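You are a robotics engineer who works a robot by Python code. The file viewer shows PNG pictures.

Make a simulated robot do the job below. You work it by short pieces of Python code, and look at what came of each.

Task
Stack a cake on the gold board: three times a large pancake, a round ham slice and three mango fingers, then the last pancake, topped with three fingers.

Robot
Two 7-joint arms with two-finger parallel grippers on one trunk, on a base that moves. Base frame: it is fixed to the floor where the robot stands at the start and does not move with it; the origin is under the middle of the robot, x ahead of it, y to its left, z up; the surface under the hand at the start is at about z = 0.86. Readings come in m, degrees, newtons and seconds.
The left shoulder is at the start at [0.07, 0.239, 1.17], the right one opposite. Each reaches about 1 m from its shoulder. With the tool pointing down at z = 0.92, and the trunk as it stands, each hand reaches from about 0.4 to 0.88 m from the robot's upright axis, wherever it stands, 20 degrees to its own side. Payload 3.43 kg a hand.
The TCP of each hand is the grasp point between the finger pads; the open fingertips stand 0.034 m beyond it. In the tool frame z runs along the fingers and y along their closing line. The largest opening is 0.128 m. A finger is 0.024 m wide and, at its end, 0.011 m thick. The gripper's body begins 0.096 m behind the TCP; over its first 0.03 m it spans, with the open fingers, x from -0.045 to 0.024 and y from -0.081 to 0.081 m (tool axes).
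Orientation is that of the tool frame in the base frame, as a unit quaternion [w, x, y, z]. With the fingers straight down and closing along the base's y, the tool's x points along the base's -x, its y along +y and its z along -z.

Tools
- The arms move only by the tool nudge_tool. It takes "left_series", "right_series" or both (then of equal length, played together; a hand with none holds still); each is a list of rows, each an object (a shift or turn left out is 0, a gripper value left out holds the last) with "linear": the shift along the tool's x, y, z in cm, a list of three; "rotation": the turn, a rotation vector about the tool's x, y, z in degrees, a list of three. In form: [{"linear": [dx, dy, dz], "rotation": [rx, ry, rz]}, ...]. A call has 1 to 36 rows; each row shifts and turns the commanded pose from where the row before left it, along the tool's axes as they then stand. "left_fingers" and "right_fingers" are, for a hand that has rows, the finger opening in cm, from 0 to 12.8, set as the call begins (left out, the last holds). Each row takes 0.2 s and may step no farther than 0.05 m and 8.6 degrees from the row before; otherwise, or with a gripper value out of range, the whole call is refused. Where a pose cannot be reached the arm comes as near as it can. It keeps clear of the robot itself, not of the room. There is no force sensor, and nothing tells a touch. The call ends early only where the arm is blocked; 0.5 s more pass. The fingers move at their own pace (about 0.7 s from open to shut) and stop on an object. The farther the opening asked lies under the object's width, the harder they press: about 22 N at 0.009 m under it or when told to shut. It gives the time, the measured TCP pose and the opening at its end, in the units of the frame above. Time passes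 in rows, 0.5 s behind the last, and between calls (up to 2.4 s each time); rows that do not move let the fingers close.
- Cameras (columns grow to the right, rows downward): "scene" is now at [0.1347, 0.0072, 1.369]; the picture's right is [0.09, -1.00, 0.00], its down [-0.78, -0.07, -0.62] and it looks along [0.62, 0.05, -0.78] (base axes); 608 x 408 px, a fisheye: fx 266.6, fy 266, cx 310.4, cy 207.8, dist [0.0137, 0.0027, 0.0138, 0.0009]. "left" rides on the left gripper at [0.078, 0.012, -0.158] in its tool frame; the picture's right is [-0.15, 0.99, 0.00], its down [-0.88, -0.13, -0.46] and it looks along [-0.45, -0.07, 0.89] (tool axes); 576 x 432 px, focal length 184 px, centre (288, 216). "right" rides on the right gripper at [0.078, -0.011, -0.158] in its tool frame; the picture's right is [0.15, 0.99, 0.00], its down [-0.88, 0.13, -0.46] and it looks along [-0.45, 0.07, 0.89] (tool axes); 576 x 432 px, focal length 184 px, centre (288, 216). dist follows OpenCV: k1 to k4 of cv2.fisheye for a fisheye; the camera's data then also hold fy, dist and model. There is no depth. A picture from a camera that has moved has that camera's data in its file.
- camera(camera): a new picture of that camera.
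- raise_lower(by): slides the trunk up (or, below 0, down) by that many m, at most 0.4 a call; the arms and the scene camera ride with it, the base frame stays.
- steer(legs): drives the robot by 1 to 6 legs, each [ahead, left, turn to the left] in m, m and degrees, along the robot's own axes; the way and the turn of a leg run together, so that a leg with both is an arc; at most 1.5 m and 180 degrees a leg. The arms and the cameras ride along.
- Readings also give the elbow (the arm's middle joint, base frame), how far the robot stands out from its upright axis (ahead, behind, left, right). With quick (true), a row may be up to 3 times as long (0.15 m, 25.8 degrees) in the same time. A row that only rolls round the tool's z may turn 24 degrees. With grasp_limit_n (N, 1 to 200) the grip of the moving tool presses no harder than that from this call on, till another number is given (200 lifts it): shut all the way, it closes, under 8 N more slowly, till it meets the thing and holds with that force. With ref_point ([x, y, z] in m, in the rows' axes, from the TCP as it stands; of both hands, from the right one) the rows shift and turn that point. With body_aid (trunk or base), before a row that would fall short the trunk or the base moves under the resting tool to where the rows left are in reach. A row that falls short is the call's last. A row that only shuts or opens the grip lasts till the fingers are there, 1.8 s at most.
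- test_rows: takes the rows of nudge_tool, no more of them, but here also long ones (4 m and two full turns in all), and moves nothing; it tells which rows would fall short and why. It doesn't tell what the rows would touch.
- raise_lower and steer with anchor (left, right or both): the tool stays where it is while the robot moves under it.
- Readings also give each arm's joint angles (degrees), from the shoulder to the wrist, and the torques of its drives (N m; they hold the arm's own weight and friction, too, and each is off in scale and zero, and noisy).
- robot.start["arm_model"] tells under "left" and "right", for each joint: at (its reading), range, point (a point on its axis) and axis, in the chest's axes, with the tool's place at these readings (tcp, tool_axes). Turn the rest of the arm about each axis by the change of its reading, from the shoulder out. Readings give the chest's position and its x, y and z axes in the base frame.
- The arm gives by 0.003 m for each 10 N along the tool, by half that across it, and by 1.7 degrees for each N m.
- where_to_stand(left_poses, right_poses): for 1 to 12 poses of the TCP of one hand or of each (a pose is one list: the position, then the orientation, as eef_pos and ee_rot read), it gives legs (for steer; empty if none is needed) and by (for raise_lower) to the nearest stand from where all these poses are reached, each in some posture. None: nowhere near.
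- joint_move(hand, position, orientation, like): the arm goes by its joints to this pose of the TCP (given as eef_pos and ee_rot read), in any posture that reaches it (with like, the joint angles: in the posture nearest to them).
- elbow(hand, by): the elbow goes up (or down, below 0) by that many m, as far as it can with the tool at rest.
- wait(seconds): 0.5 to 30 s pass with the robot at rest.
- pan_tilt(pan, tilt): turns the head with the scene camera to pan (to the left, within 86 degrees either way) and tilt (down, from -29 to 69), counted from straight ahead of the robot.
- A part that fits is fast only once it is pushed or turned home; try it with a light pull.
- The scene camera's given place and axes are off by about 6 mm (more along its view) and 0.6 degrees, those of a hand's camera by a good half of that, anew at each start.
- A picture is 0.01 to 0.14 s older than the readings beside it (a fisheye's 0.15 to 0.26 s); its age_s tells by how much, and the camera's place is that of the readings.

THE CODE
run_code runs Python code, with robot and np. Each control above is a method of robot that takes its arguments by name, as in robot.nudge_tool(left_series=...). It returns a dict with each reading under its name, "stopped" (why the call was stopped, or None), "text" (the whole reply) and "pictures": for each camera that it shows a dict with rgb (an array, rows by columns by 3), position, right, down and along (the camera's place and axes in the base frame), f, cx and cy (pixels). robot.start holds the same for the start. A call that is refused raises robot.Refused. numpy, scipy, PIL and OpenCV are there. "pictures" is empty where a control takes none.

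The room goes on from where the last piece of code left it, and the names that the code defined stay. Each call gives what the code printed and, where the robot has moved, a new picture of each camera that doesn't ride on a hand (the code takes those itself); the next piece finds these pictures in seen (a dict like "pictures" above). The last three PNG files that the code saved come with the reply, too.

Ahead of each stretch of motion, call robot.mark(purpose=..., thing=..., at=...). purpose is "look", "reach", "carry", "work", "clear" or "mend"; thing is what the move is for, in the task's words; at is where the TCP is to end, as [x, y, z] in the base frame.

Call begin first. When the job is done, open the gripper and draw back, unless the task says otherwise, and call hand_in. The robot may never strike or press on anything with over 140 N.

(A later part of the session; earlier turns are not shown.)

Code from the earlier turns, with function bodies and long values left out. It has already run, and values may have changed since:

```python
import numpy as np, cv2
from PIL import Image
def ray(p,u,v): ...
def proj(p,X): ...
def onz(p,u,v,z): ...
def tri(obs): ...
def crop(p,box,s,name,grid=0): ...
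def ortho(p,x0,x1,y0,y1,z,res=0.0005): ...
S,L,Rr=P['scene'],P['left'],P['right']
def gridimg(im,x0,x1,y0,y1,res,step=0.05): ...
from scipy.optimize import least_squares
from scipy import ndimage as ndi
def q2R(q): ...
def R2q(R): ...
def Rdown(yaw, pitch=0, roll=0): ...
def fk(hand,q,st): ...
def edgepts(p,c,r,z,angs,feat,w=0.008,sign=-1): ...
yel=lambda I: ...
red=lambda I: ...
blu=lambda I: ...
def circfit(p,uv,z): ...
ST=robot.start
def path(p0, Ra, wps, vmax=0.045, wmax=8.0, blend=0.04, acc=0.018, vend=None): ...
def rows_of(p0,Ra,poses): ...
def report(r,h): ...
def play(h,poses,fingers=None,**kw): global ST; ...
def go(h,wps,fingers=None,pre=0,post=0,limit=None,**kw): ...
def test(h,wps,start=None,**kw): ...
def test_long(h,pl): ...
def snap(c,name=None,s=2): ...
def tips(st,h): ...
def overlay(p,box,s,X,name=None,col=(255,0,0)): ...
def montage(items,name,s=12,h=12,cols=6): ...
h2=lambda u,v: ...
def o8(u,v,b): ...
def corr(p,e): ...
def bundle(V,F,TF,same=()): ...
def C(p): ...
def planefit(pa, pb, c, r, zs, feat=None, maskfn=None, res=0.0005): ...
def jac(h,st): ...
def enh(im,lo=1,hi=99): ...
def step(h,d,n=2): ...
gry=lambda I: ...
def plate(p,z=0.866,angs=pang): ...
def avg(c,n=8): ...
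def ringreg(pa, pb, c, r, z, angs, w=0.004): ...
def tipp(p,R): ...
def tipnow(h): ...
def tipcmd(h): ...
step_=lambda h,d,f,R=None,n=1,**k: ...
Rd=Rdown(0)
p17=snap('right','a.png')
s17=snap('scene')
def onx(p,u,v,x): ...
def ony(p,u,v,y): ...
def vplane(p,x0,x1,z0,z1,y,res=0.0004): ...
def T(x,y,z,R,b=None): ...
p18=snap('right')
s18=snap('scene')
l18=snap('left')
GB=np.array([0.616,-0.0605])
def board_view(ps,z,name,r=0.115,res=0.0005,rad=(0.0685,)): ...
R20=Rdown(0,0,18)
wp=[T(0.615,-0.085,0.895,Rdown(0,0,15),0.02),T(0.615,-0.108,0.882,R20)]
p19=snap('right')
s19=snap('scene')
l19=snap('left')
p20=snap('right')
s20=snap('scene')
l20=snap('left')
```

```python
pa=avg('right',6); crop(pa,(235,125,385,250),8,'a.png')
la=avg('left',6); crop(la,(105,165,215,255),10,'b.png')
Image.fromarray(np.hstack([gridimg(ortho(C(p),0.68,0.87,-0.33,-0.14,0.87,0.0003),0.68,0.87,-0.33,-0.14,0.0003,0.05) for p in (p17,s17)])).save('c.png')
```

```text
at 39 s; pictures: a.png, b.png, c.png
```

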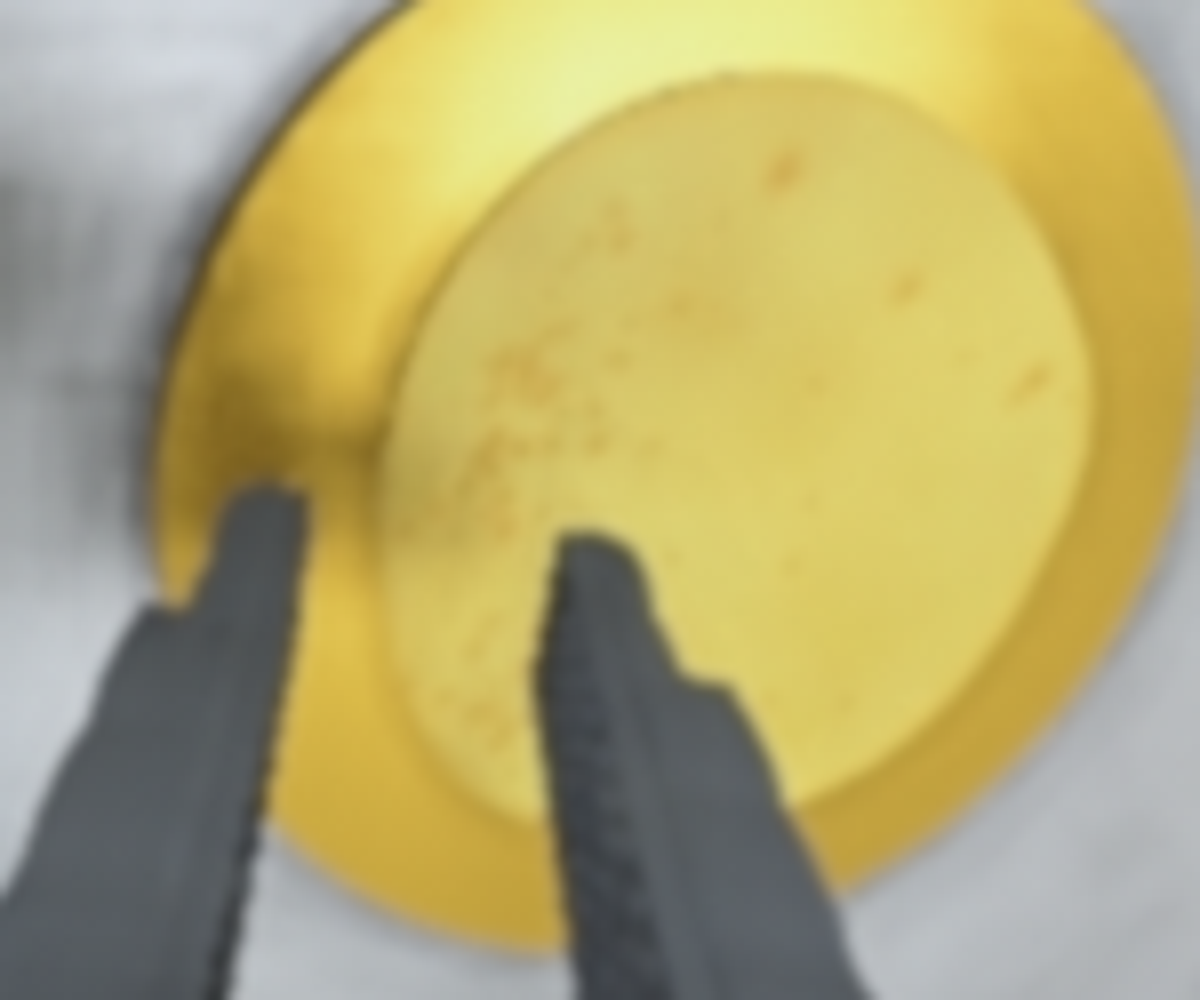

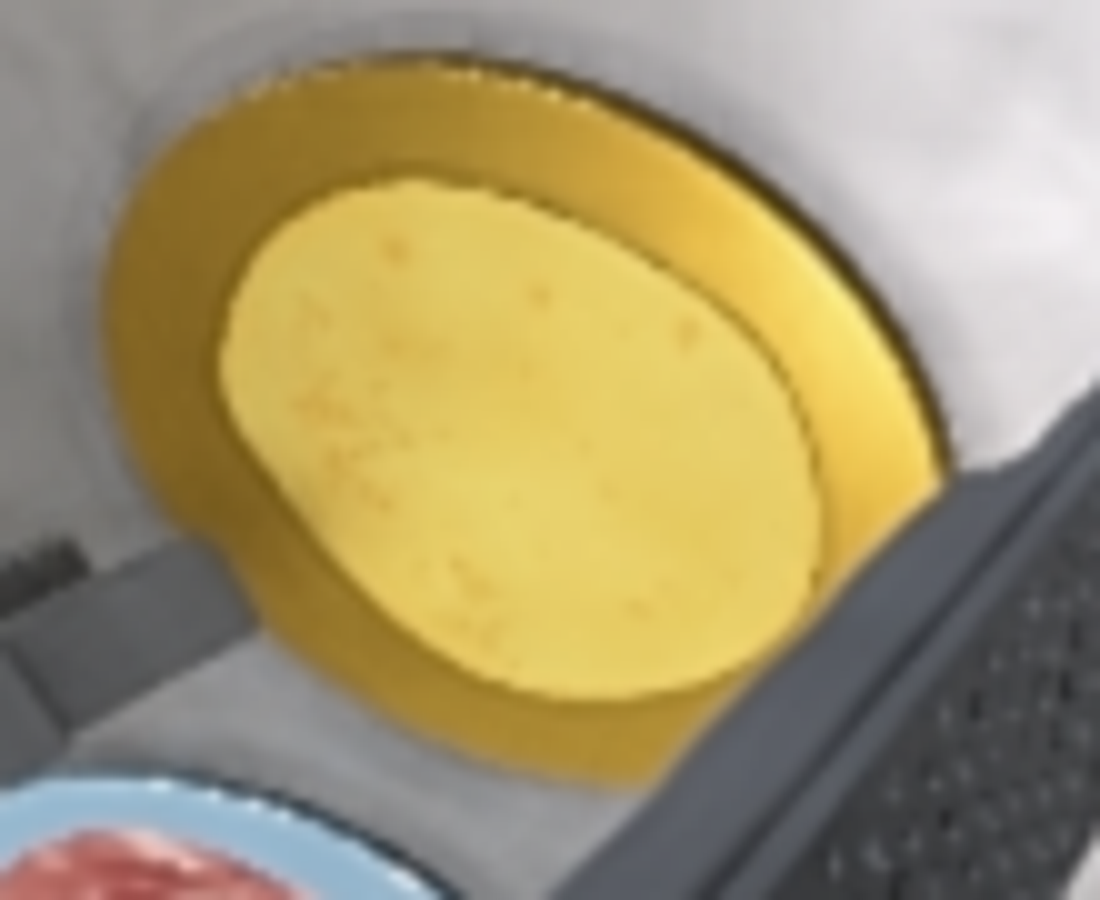

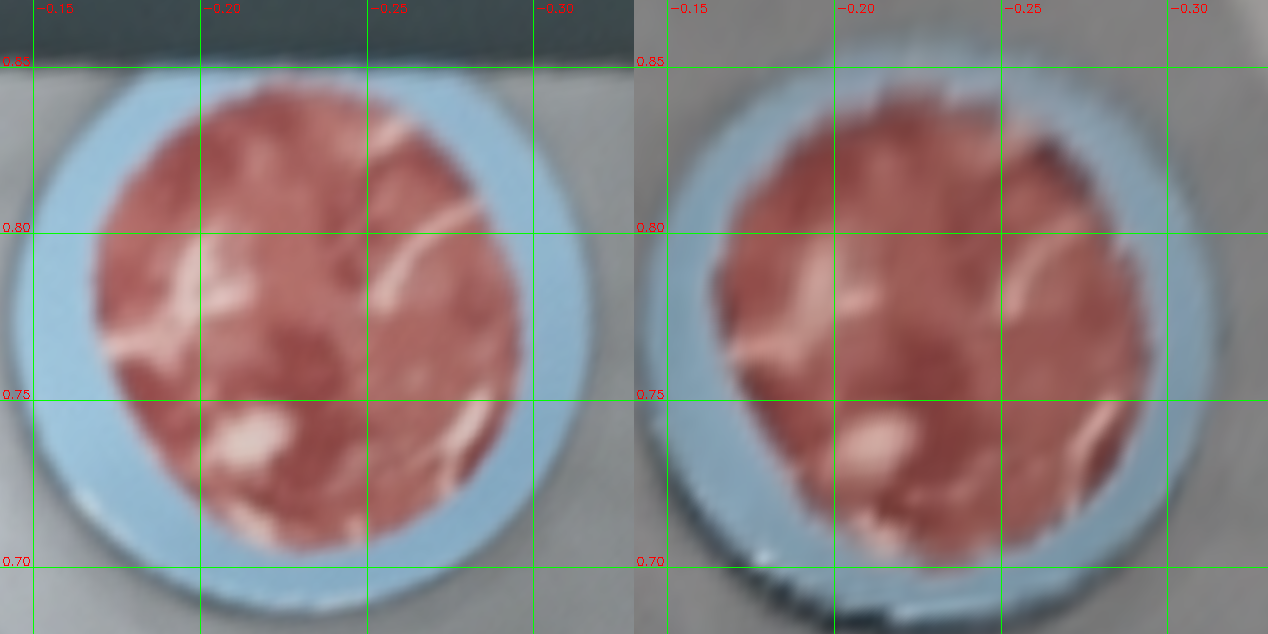

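```python
Rh=Rdown(0,0,1.5)
robot.mark(purpose='reach',thing='round ham slice',at=[0.768,-0.282,0.93])
r=go('right',[T(0.70,-0.21,0.935,Rdown(0,0,6),0.08),T(0.768,-0.281,0.90,Rh)],fingers=3.6,vmax=0.04,acc=0.015,vend=0.01)
p21=avg('right',6); crop(p21,(225,120,425,270),6,'a.png')
Image.fromarray(gridimg(ortho(C(p21),0.68,0.87,-0.33,-0.14,0.868,0.0002),0.68,0.87,-0.33,-0.14,0.0002,0.05)).save('b.png')
s21=avg('scene',4); crop(s21,(370,120,450,185),14,'c.png')
```

```text
right t 41.2 stop None pos [ 0.7677 -0.2818  0.9345] err mm [-0.3  0.1  0.5] rot err [ 0.1  -0.11 -0.  ] grip 0.0355
   q [91.0, 31.0, -91.0, 61.5, -87.8, 88.8, -149.6] tau [32.01, -0.62, 4.84, 2.4, 0.25, -0.33, 0.14] elbow [0.4544, -0.4335, 1.1737] chest [0.0055, -0.0003, 1.1676]
at 41 s; pictures: scene, a.png, b.png, c.png
```

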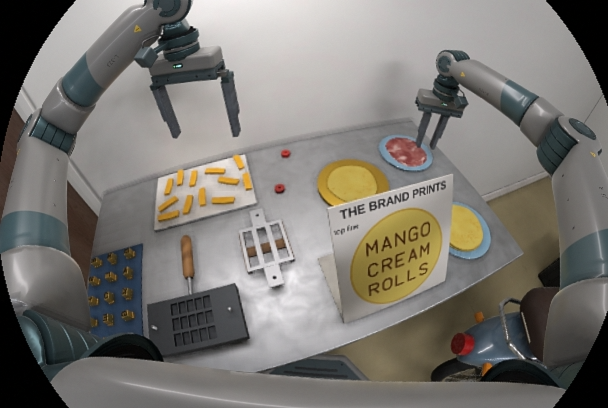

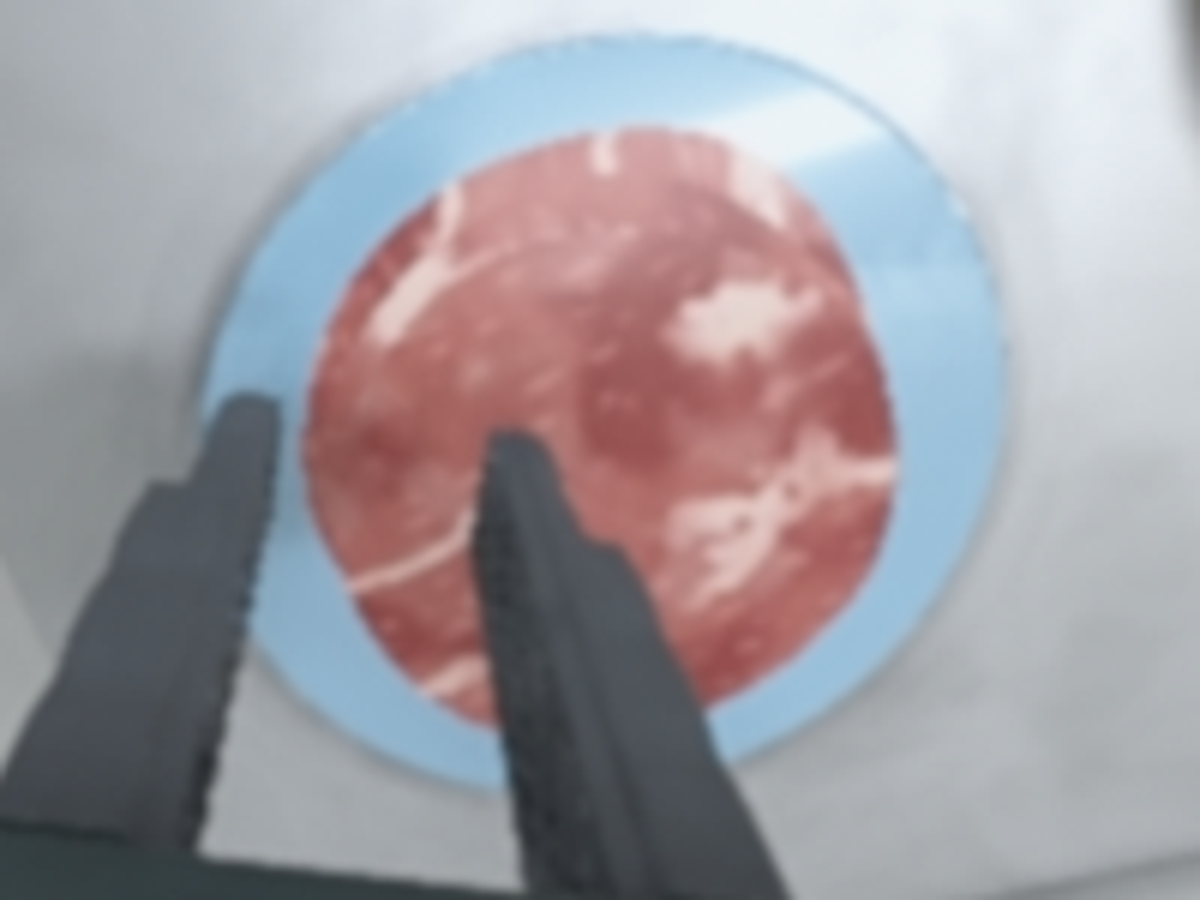

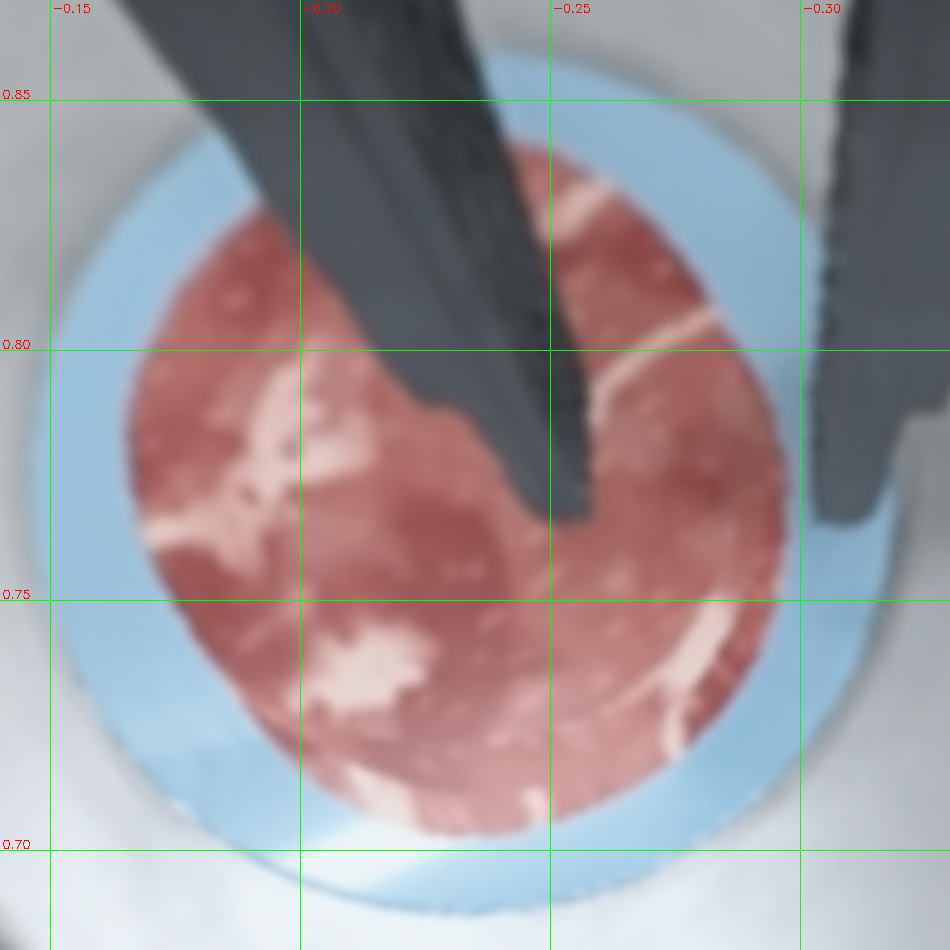

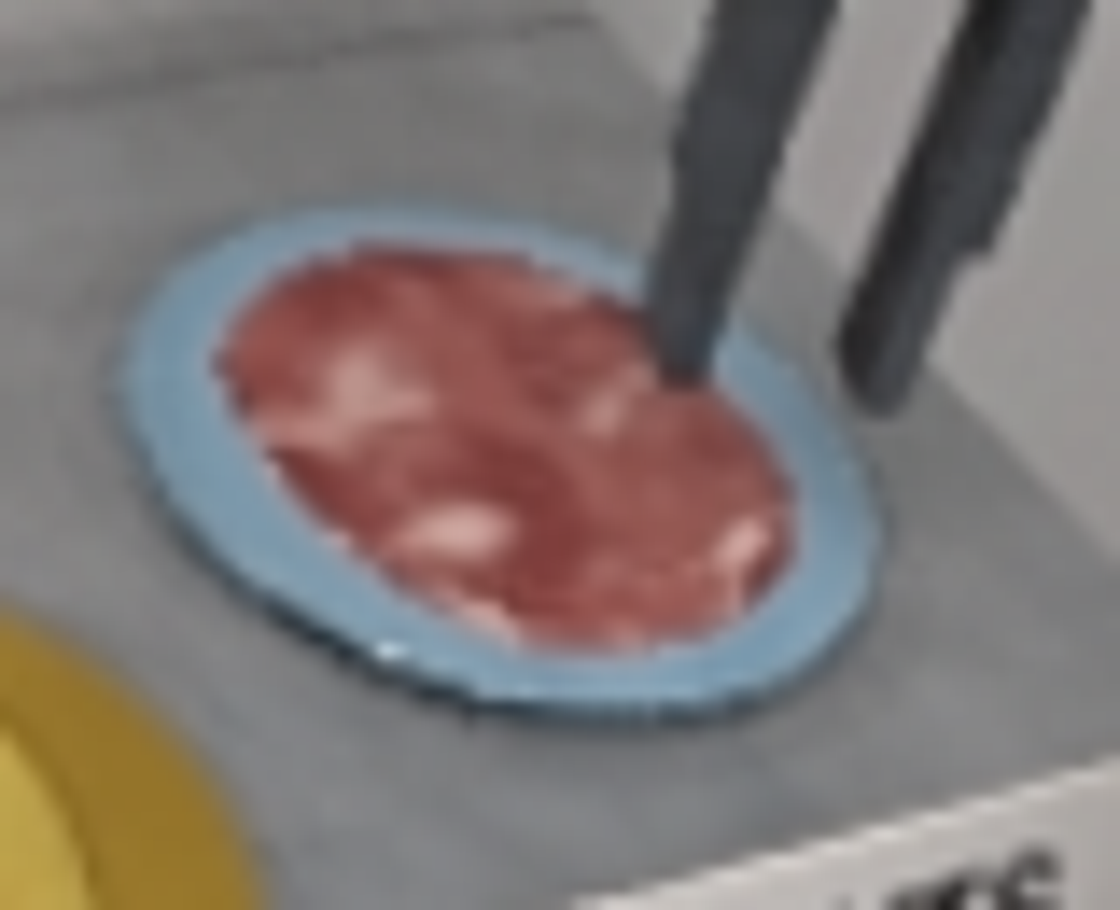

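```python
def texalign(pa,pb,c,r,z,res=0.0005,mask=None):
    A=ortho(C(pa),c[0]-r,c[0]+r,c[1]-r,c[1]+r,z,res)[...,1].astype(np.float32);Bm=ortho(C(pb),c[0]-r,c[0]+r,c[1]-r,c[1]+r,z,res)[...,1].astype(np.float32)
    n=A.shape[0];yy,xx=np.mgrid[:n,:A.shape[1]];m=(np.hypot(yy-n/2,xx-n/2)<n/2*0.95)
    if mask is not None: m&=mask(c[0]+r-yy*res,c[1]+r-xx*res)
    hp=lambda I:ndi.gaussian_filter(I,3)-ndi.gaussian_filter(I,14)
    A=hp(A);Bm=hp(Bm);A/=A[m].std();Bm/=Bm[m].std()
    f=lambda d:ndi.map_coordinates(Bm,[yy[m]+d[0],xx[m]+d[1]],order=1,mode='nearest')-A[m]
    s=least_squares(f,[0.1,0.1],diff_step=None,jac='3-point',loss='soft_l1',f_scale=0.5)
    return -s.x*res*1000, np.std(s.fun)
hc=(0.765,-0.225)
mk=lambda x,y:(x<0.76)|(y>-0.215)&(x<0.785)
for z in (0.863,0.866,0.869,0.872):
    print(z,[np.round(texalign(p21,q,hc,0.05,z,mask=mk)[0],2) for q in (p17,Rr,s17,L)])
def platefit(p,c,z,angs):
    cc=C(p); uv=edgepts(cc,c,0.0865,z,angs,gry,w=0.005); return np.round(circfit(cc,uv,z)[0]*1000,2)
for z in (0.863,0.866,0.869):
    print(z,platefit(p21,(0.775,-0.232),z,list(range(50,265,4))+list(range(-40,-10,4))),platefit(p17,(0.775,-0.232),z,range(50,310,4)),platefit(Rr,(0.775,-0.232),z,range(80,280,4)),platefit(s17,(0.775,-0.232),z,range(0,360,4)))
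crop(la,(85,235,160,295),16,'a.png')
sa=avg('scene',10); crop(sa,(372,140,436,175),20,'b.png')
crop(p17,(135,180,235,262),12,'c.png')
```

```text
0.863 [array([ 5.5 , -7.58]), array([ 4.49, -3.5 ]), array([ 8.47, -4.33]), array([  4.26, -15.  ])]
0.866 [array([ 4.45, -4.93]), array([ 2.99, -2.1 ]), array([ 5.5 , -1.81]), array([  2.91, -10.1 ])]
0.869 [array([ 3.31, -2.13]), array([ 1.5 , -0.77]), array([2.53, 0.7 ]), array([ 1.51, -5.22])]
0.872 [array([2.22, 0.57]), array([0.  , 0.54]), array([-0.37,  3.13]), array([ 0.09, -0.34])]
0.863 [ 775.29 -231.11   88.38] [ 778.19 -233.81   88.02] [ 775.79 -232.23   87.15] [ 778.03 -231.38   87.6 ]
0.866 [ 774.08 -232.04   87.18] [ 776.62 -232.5    87.65] [ 773.66 -231.88   86.72] [ 775.04 -230.01   87.48]
0.869 [ 773.08 -232.91   86.1 ] [ 774.64 -230.91   86.91] [ 771.41 -231.53   86.15] [ 772.   -229.24   86.72]
at 41 s; pictures: a.png, b.png, c.png
```

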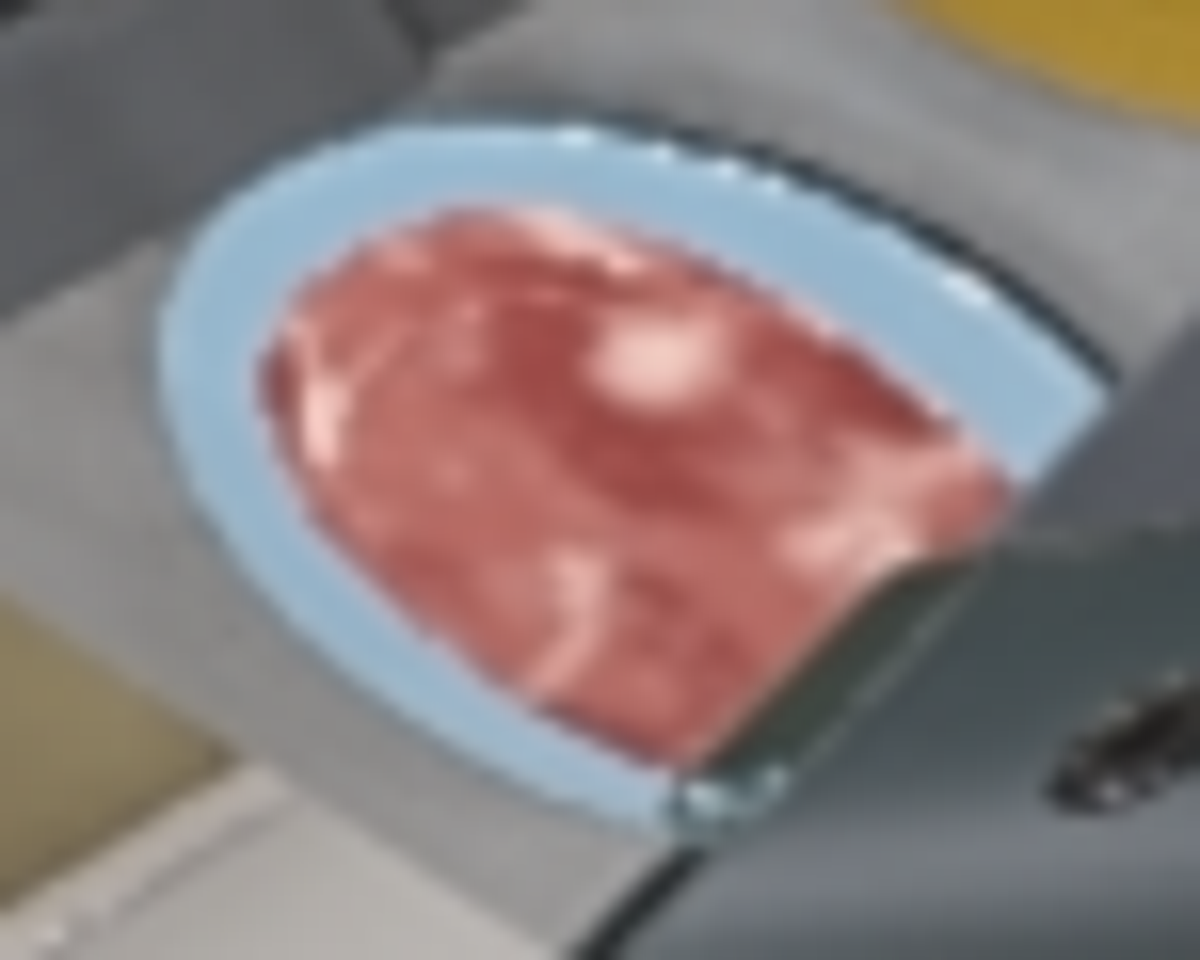

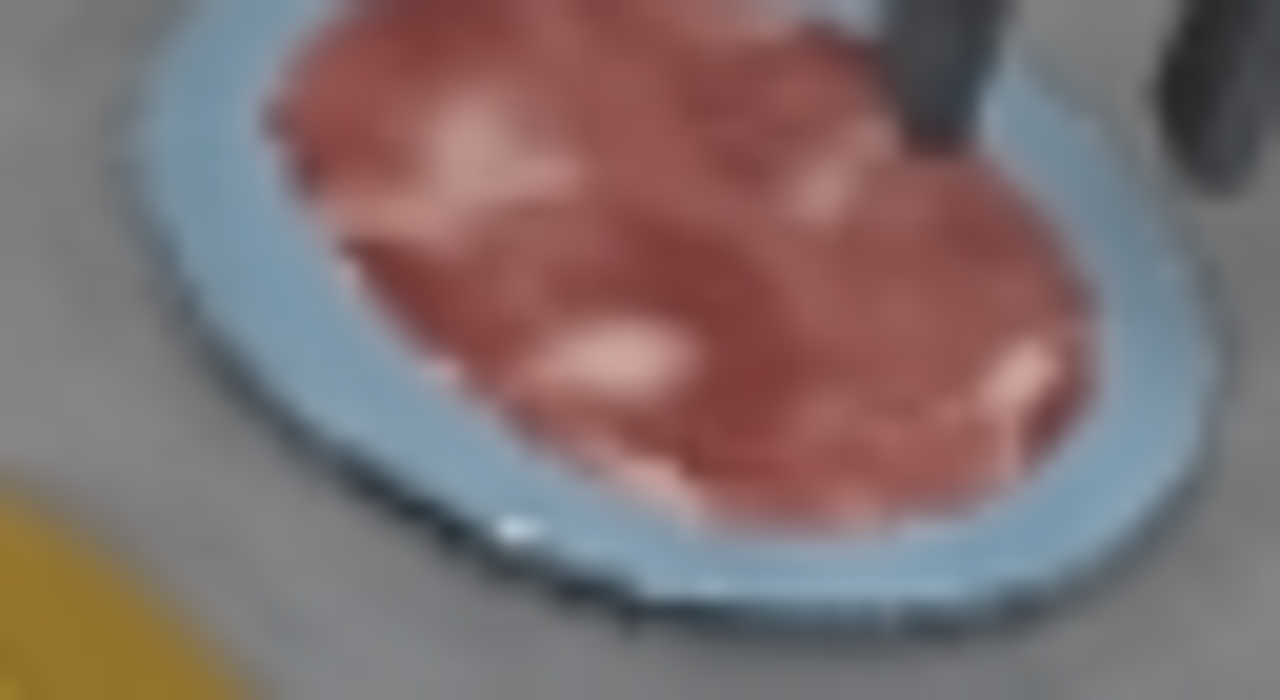

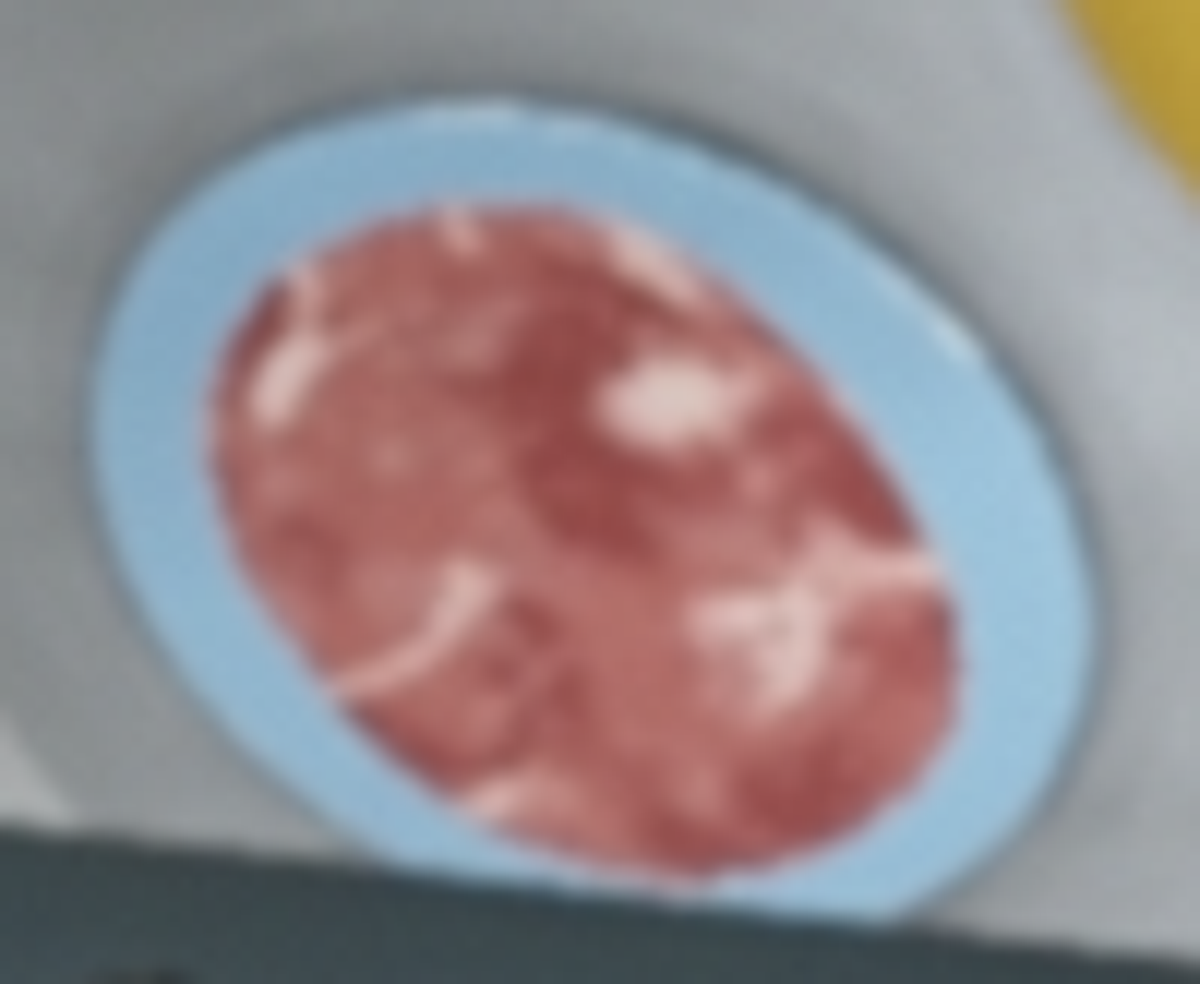

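```python
def height(pa,pb,c,r,z0=0.871,res=0.0003):
    d0,e=texalign(pa,pb,c,r,z0,res)
    ca,cb=C(pa)['position'],C(pb)['position'];X=np.r_[c,z0]
    g=((X-cb)[:2]/(cb[2]-z0)-(X-ca)[:2]/(ca[2]-z0))
    return round(z0*1000+d0@g/(g@g),2),np.round(d0,1),round(e,2)
for c in [(0.735,-0.214),(0.783,-0.198),(0.765,-0.182),(0.742,-0.278),(0.715,-0.246),(0.802,-0.27),(0.76,-0.232),(0.775,-0.28),(0.716,-0.218)]:
    print(c,[height(p21,q,c,0.012) for q in (p17,la)])
```

```text
(0.735, -0.214) [(np.float64(871.64), array([1.7, 0. ]), np.float32(0.39)), (np.float64(872.6), array([ 0.5, -2.7]), np.float32(0.51))]
(0.783, -0.198) [(np.float64(872.2), array([ 2.7, -0.4]), np.float32(0.33)), (np.float64(872.34), array([-2. , -2.8]), np.float32(1.27))]
(0.765, -0.182) [(np.float64(871.98), array([ 2.5, -0.2]), np.float32(0.36)), (np.float64(873.53), array([ 1.4, -4.2]), np.float32(0.46))]
(0.742, -0.278) [(np.float64(871.15), array([2. , 0.8]), np.float32(0.19)), (np.float64(872.83), array([-0.4, -3.1]), np.float32(0.45))]
(0.715, -0.246) [(np.float64(870.58), array([2.1, 1.4]), np.float32(0.51)), (np.float64(872.13), array([ 0.3, -1.8]), np.float32(0.76))]
(0.802, -0.27) [(np.float64(871.03), array([2. , 0.6]), np.float32(0.34)), (np.float64(873.48), array([ 0.6, -3.8]), np.float32(0.38))]
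(0.76, -0.232) [(np.float64(871.68), array([ 1.6, -0.1]), np.float32(0.54)), (np.float64(872.98), array([ 0.7, -3.2]), np.float32(0.73))]
(0.775, -0.28) [(np.float64(872.26), array([ 2.4, -0.2]), np.float32(0.5)), (np.float64(874.2), array([ 1.1, -4.8]), np.float32(0.61))]
(0.716, -0.218) [(np.float64(870.4), array([1.8, 1.4]), np.float32(0.48)), (np.float64(871.41), array([ 1.1, -0.4]), np.float32(0.64))]
at 41 s; pictures: none, as the robot has not moved
```

```python
robot.mark(purpose='reach',thing='round ham slice',at=[0.772,-0.283,0.903])
t0=np.array(ST['right_joint torques'])
r=go('right',[T(0.772,-0.282,0.8685,Rh)],vmax=0.012,acc=0.008,vend=0.0015)
print(tipnow('right'),np.array(ST['right_joint torques'])-t0,jac('right',ST)[2])
p22=avg('right',4)
def hv(ps,name,box=(0.72,0.82,-0.32,-0.23),z=0.870,res=0.00013):
    Image.fromarray(np.hstack([gridimg(ortho(C(p),*box,z,res),*box,res,0.01) for p in ps])).save(name)
hv([p21,p22],'a.png')
```

```text
right t 42.5 stop None pos [ 0.7705 -0.2816  0.9062] err mm [-1.5  1.3  3.7] rot err [ 0.1  -0.23 -0.  ] grip 0.0355
   q [88.7, 30.2, -91.4, 59.7, -88.8, 86.5, -150.6] tau [30.96, -0.52, 5.07, 1.88, 0.25, -0.38, 0.11] elbow [0.4547, -0.4284, 1.1609] chest [0.0053, -0.0002, 1.1676]
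[ 0.7706 -0.2806  0.8722] [-1.05  0.1   0.23 -0.52  0.   -0.05 -0.03] [ 0.697   0.001   0.3129 -0.0015  0.0048 -0.0047  0.    ]
at 43 s; pictures: scene, a.png
```

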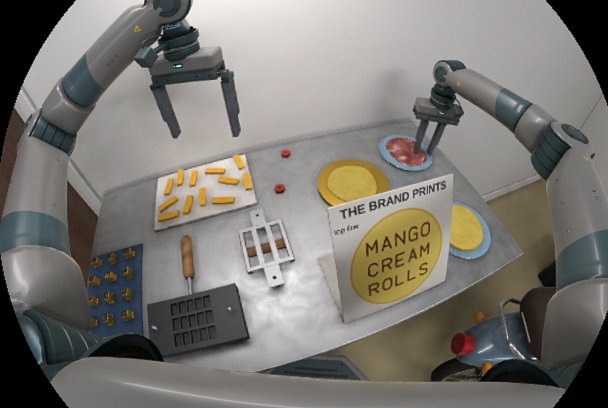

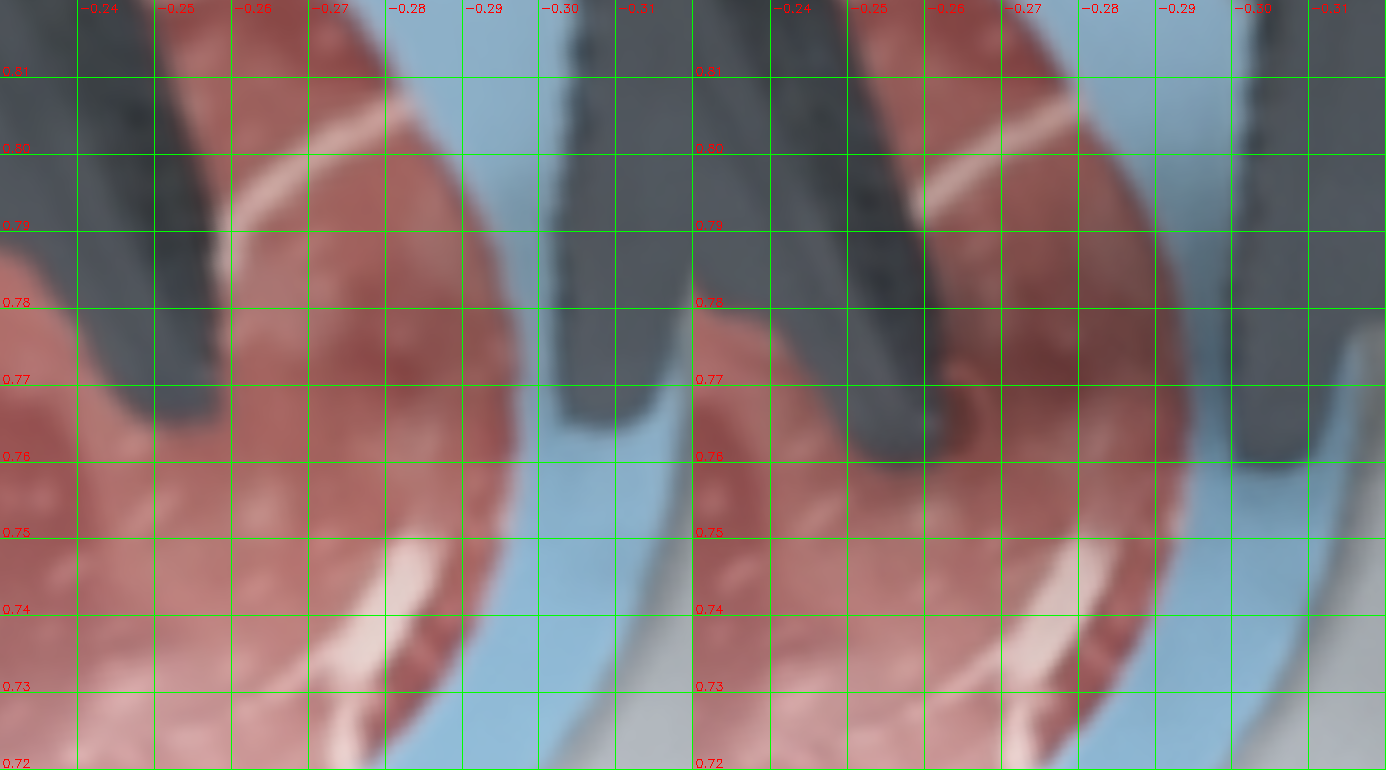

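```python
R2=Rdown(0,0,2.0)
t=tipcmd('right')+[0,0.007,0.0005]
r=play('right',[(tipp(t,R2),R2)],2.2)
print(tipnow('right'))
p23=avg('right',4); hv([p22,p23],'a.png'); crop(p23,(235,130,385,260),7,'b.png')
```

```text
right t 43.5 stop None pos [ 0.7726 -0.2753  0.9043] err mm [0.6 0.9 1.3] rot err [ 0.29 -0.35  0.11] grip 0.0232
   q [88.5, 29.9, -91.0, 59.8, -88.5, 86.2, -150.3] tau [29.66, 1.43, 3.87, 2.42, 0.22, -0.06, 0.15] elbow [0.4598, -0.4275, 1.1558] chest [0.0051, 0.0001, 1.1676]
[ 0.7728 -0.2739  0.8703]
at 44 s; pictures: scene, a.png, b.png
```

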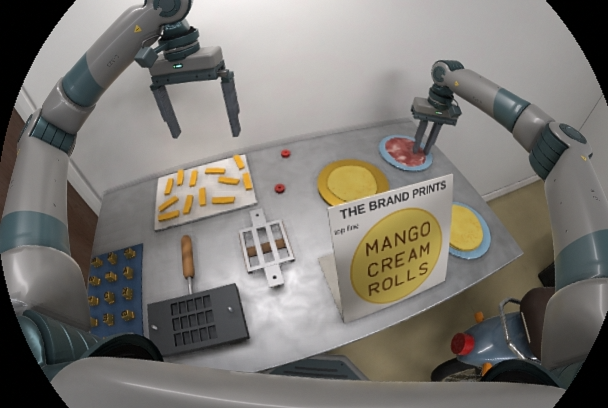

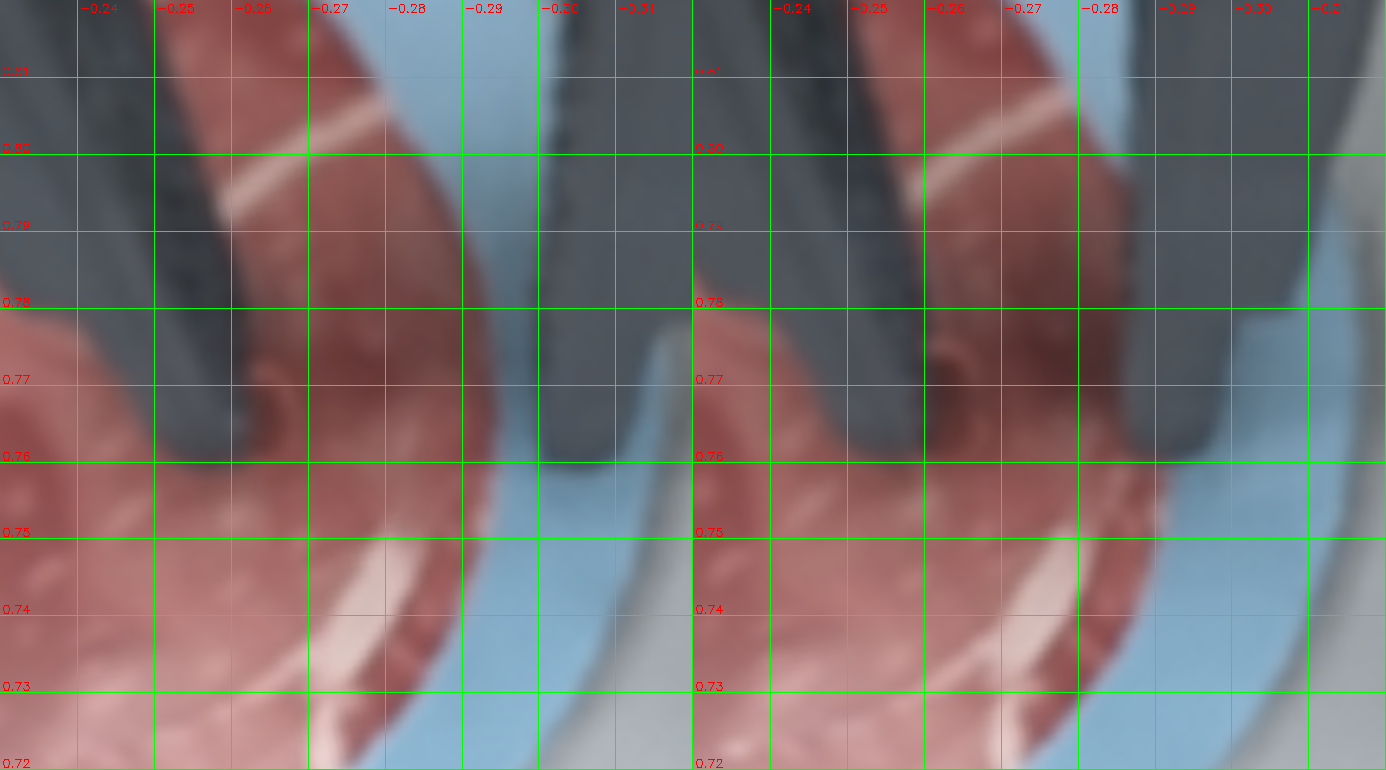

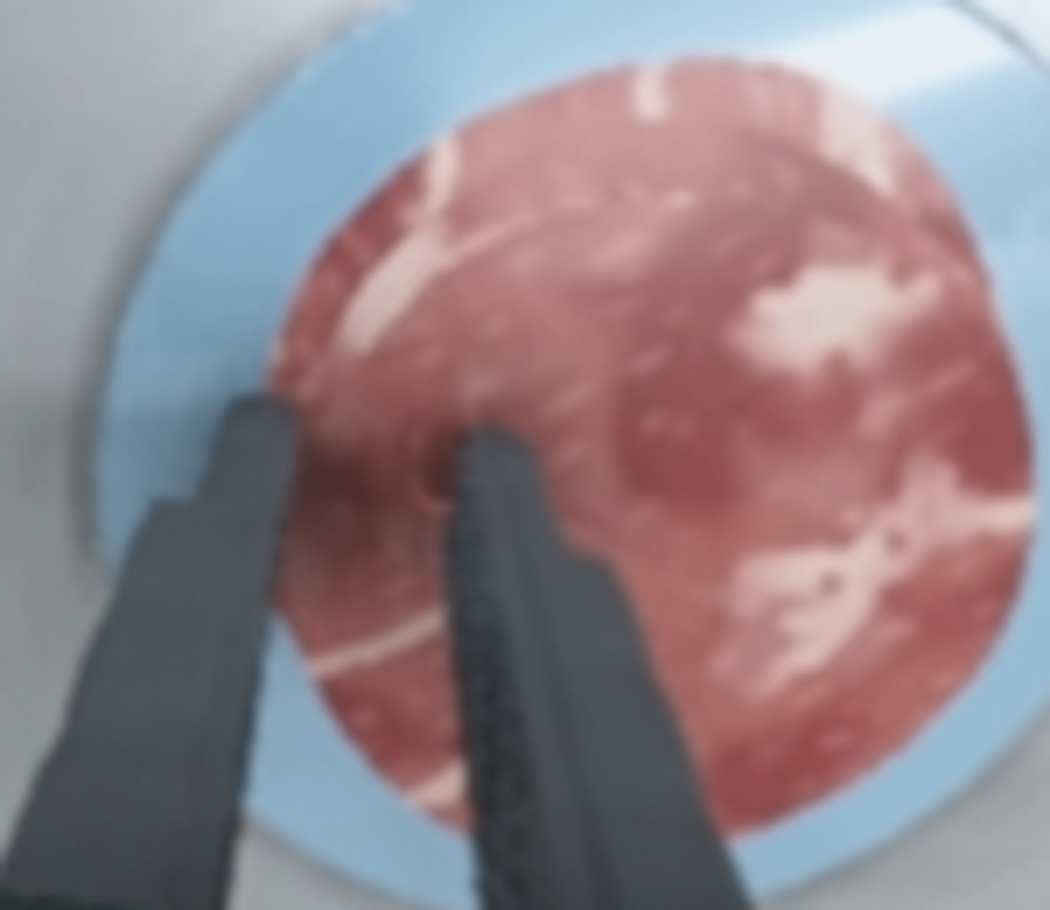

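```python
R3=Rdown(0,0,3.0)
t=tipcmd('right')+[0,0.005,0.0003]
r=play('right',[(tipp(t,R3),R3)],1.2)
print(tipnow('right'))
p24=avg('right',4); hv([p23,p24],'a.png'); crop(p24,(235,130,385,260),7,'b.png')
```

```text
right t 44.4 stop None pos [ 0.7711 -0.272   0.9045] err mm [-0.9 -0.2  1.2] rot err [ 0.09 -0.34 -0.24] grip 0.0118
   q [88.4, 29.9, -90.6, 59.9, -88.1, 86.0, -149.9] tau [30.53, 0.19, 4.72, 2.38, 0.43, -0.02, 0.05] elbow [0.4586, -0.4266, 1.1548] chest [0.0053, -0.0001, 1.1676]
[ 0.7713 -0.2702  0.8706]
at 44 s; pictures: scene, a.png, b.png
```

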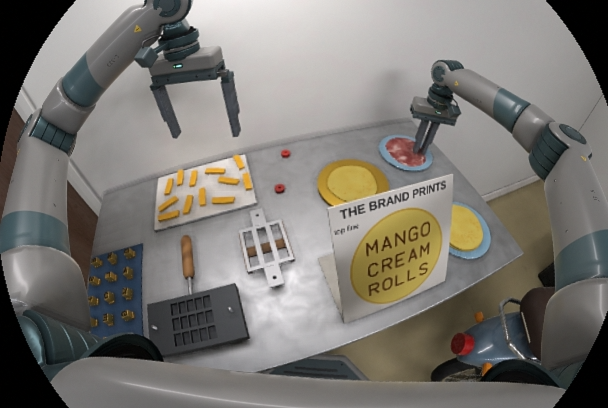

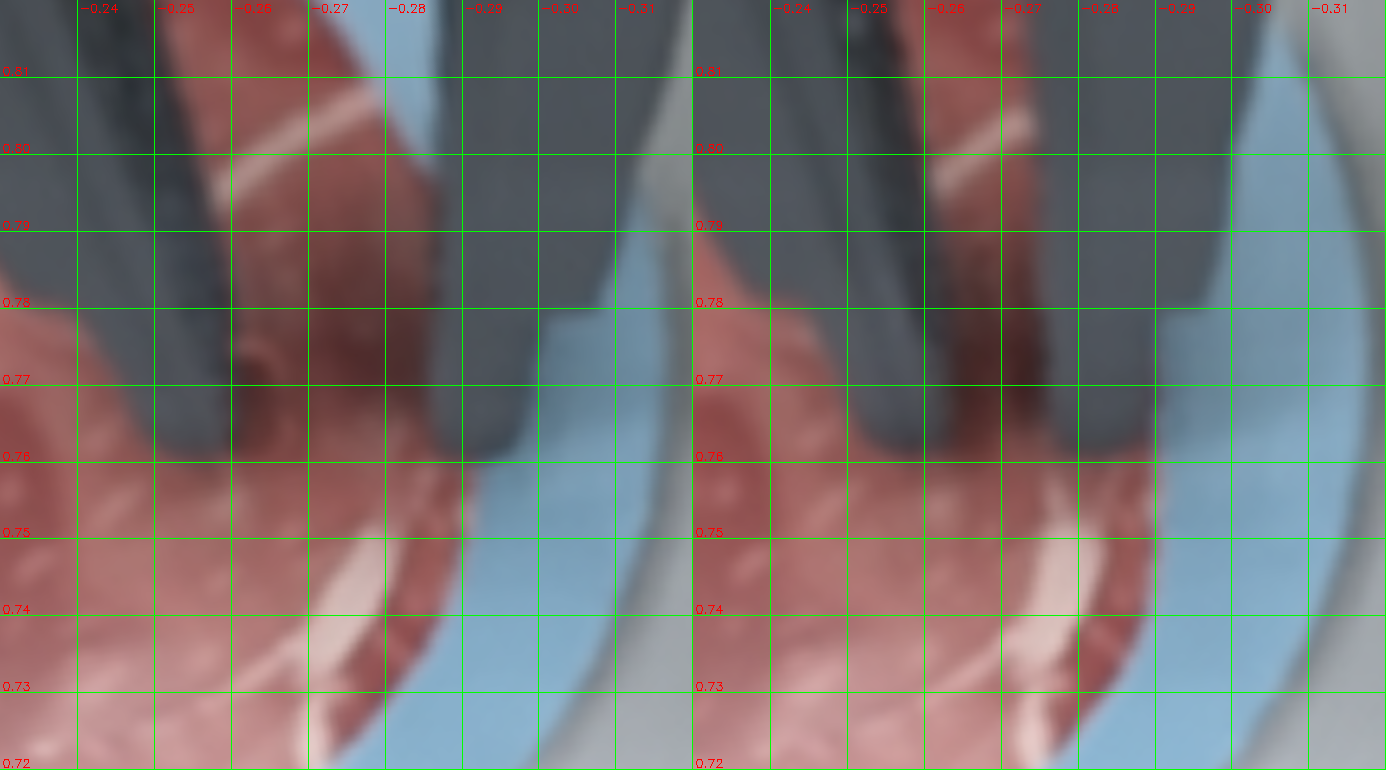

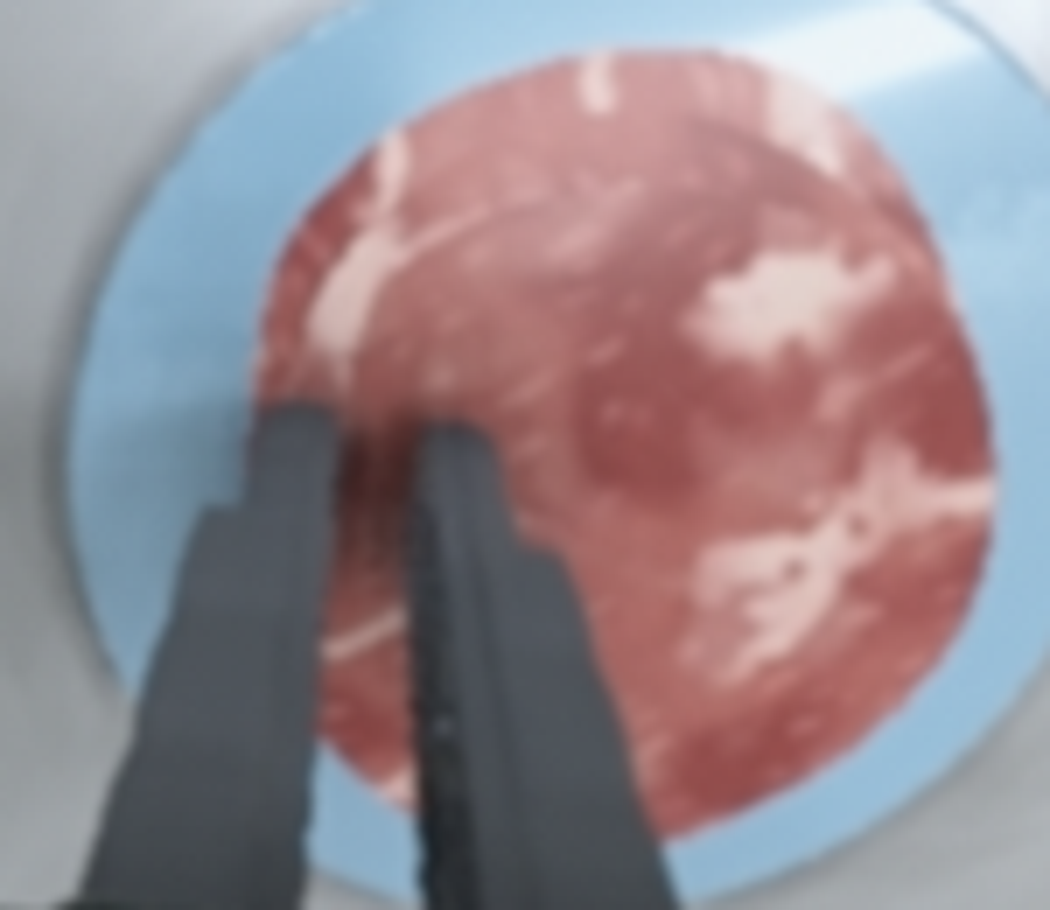

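```python
t=tipcmd('right')+[0,0.005,0.0]
r=play('right',[(tipp(t,R3),R3)]*3,0.0)
print(tipnow('right'))
p25=avg('right',6); hv([p24,p25],'a.png'); crop(p25,(235,130,385,260),7,'b.png')
```

```text
right t 45.1 stop None pos [ 0.7711 -0.2666  0.9069] err mm [-0.9  0.2  3.6] rot err [-0.14 -0.34 -0.01] grip 0.0016
   q [88.4, 29.4, -90.7, 59.9, -88.2, 86.1, -149.7] tau [29.82, -0.84, 4.02, 2.87, 0.38, -0.27, 0.19] elbow [0.4584, -0.4225, 1.1549] chest [0.0039, 0.0002, 1.1666]
[ 0.7713 -0.2649  0.8729]
at 45 s; pictures: scene, a.png, b.png
```

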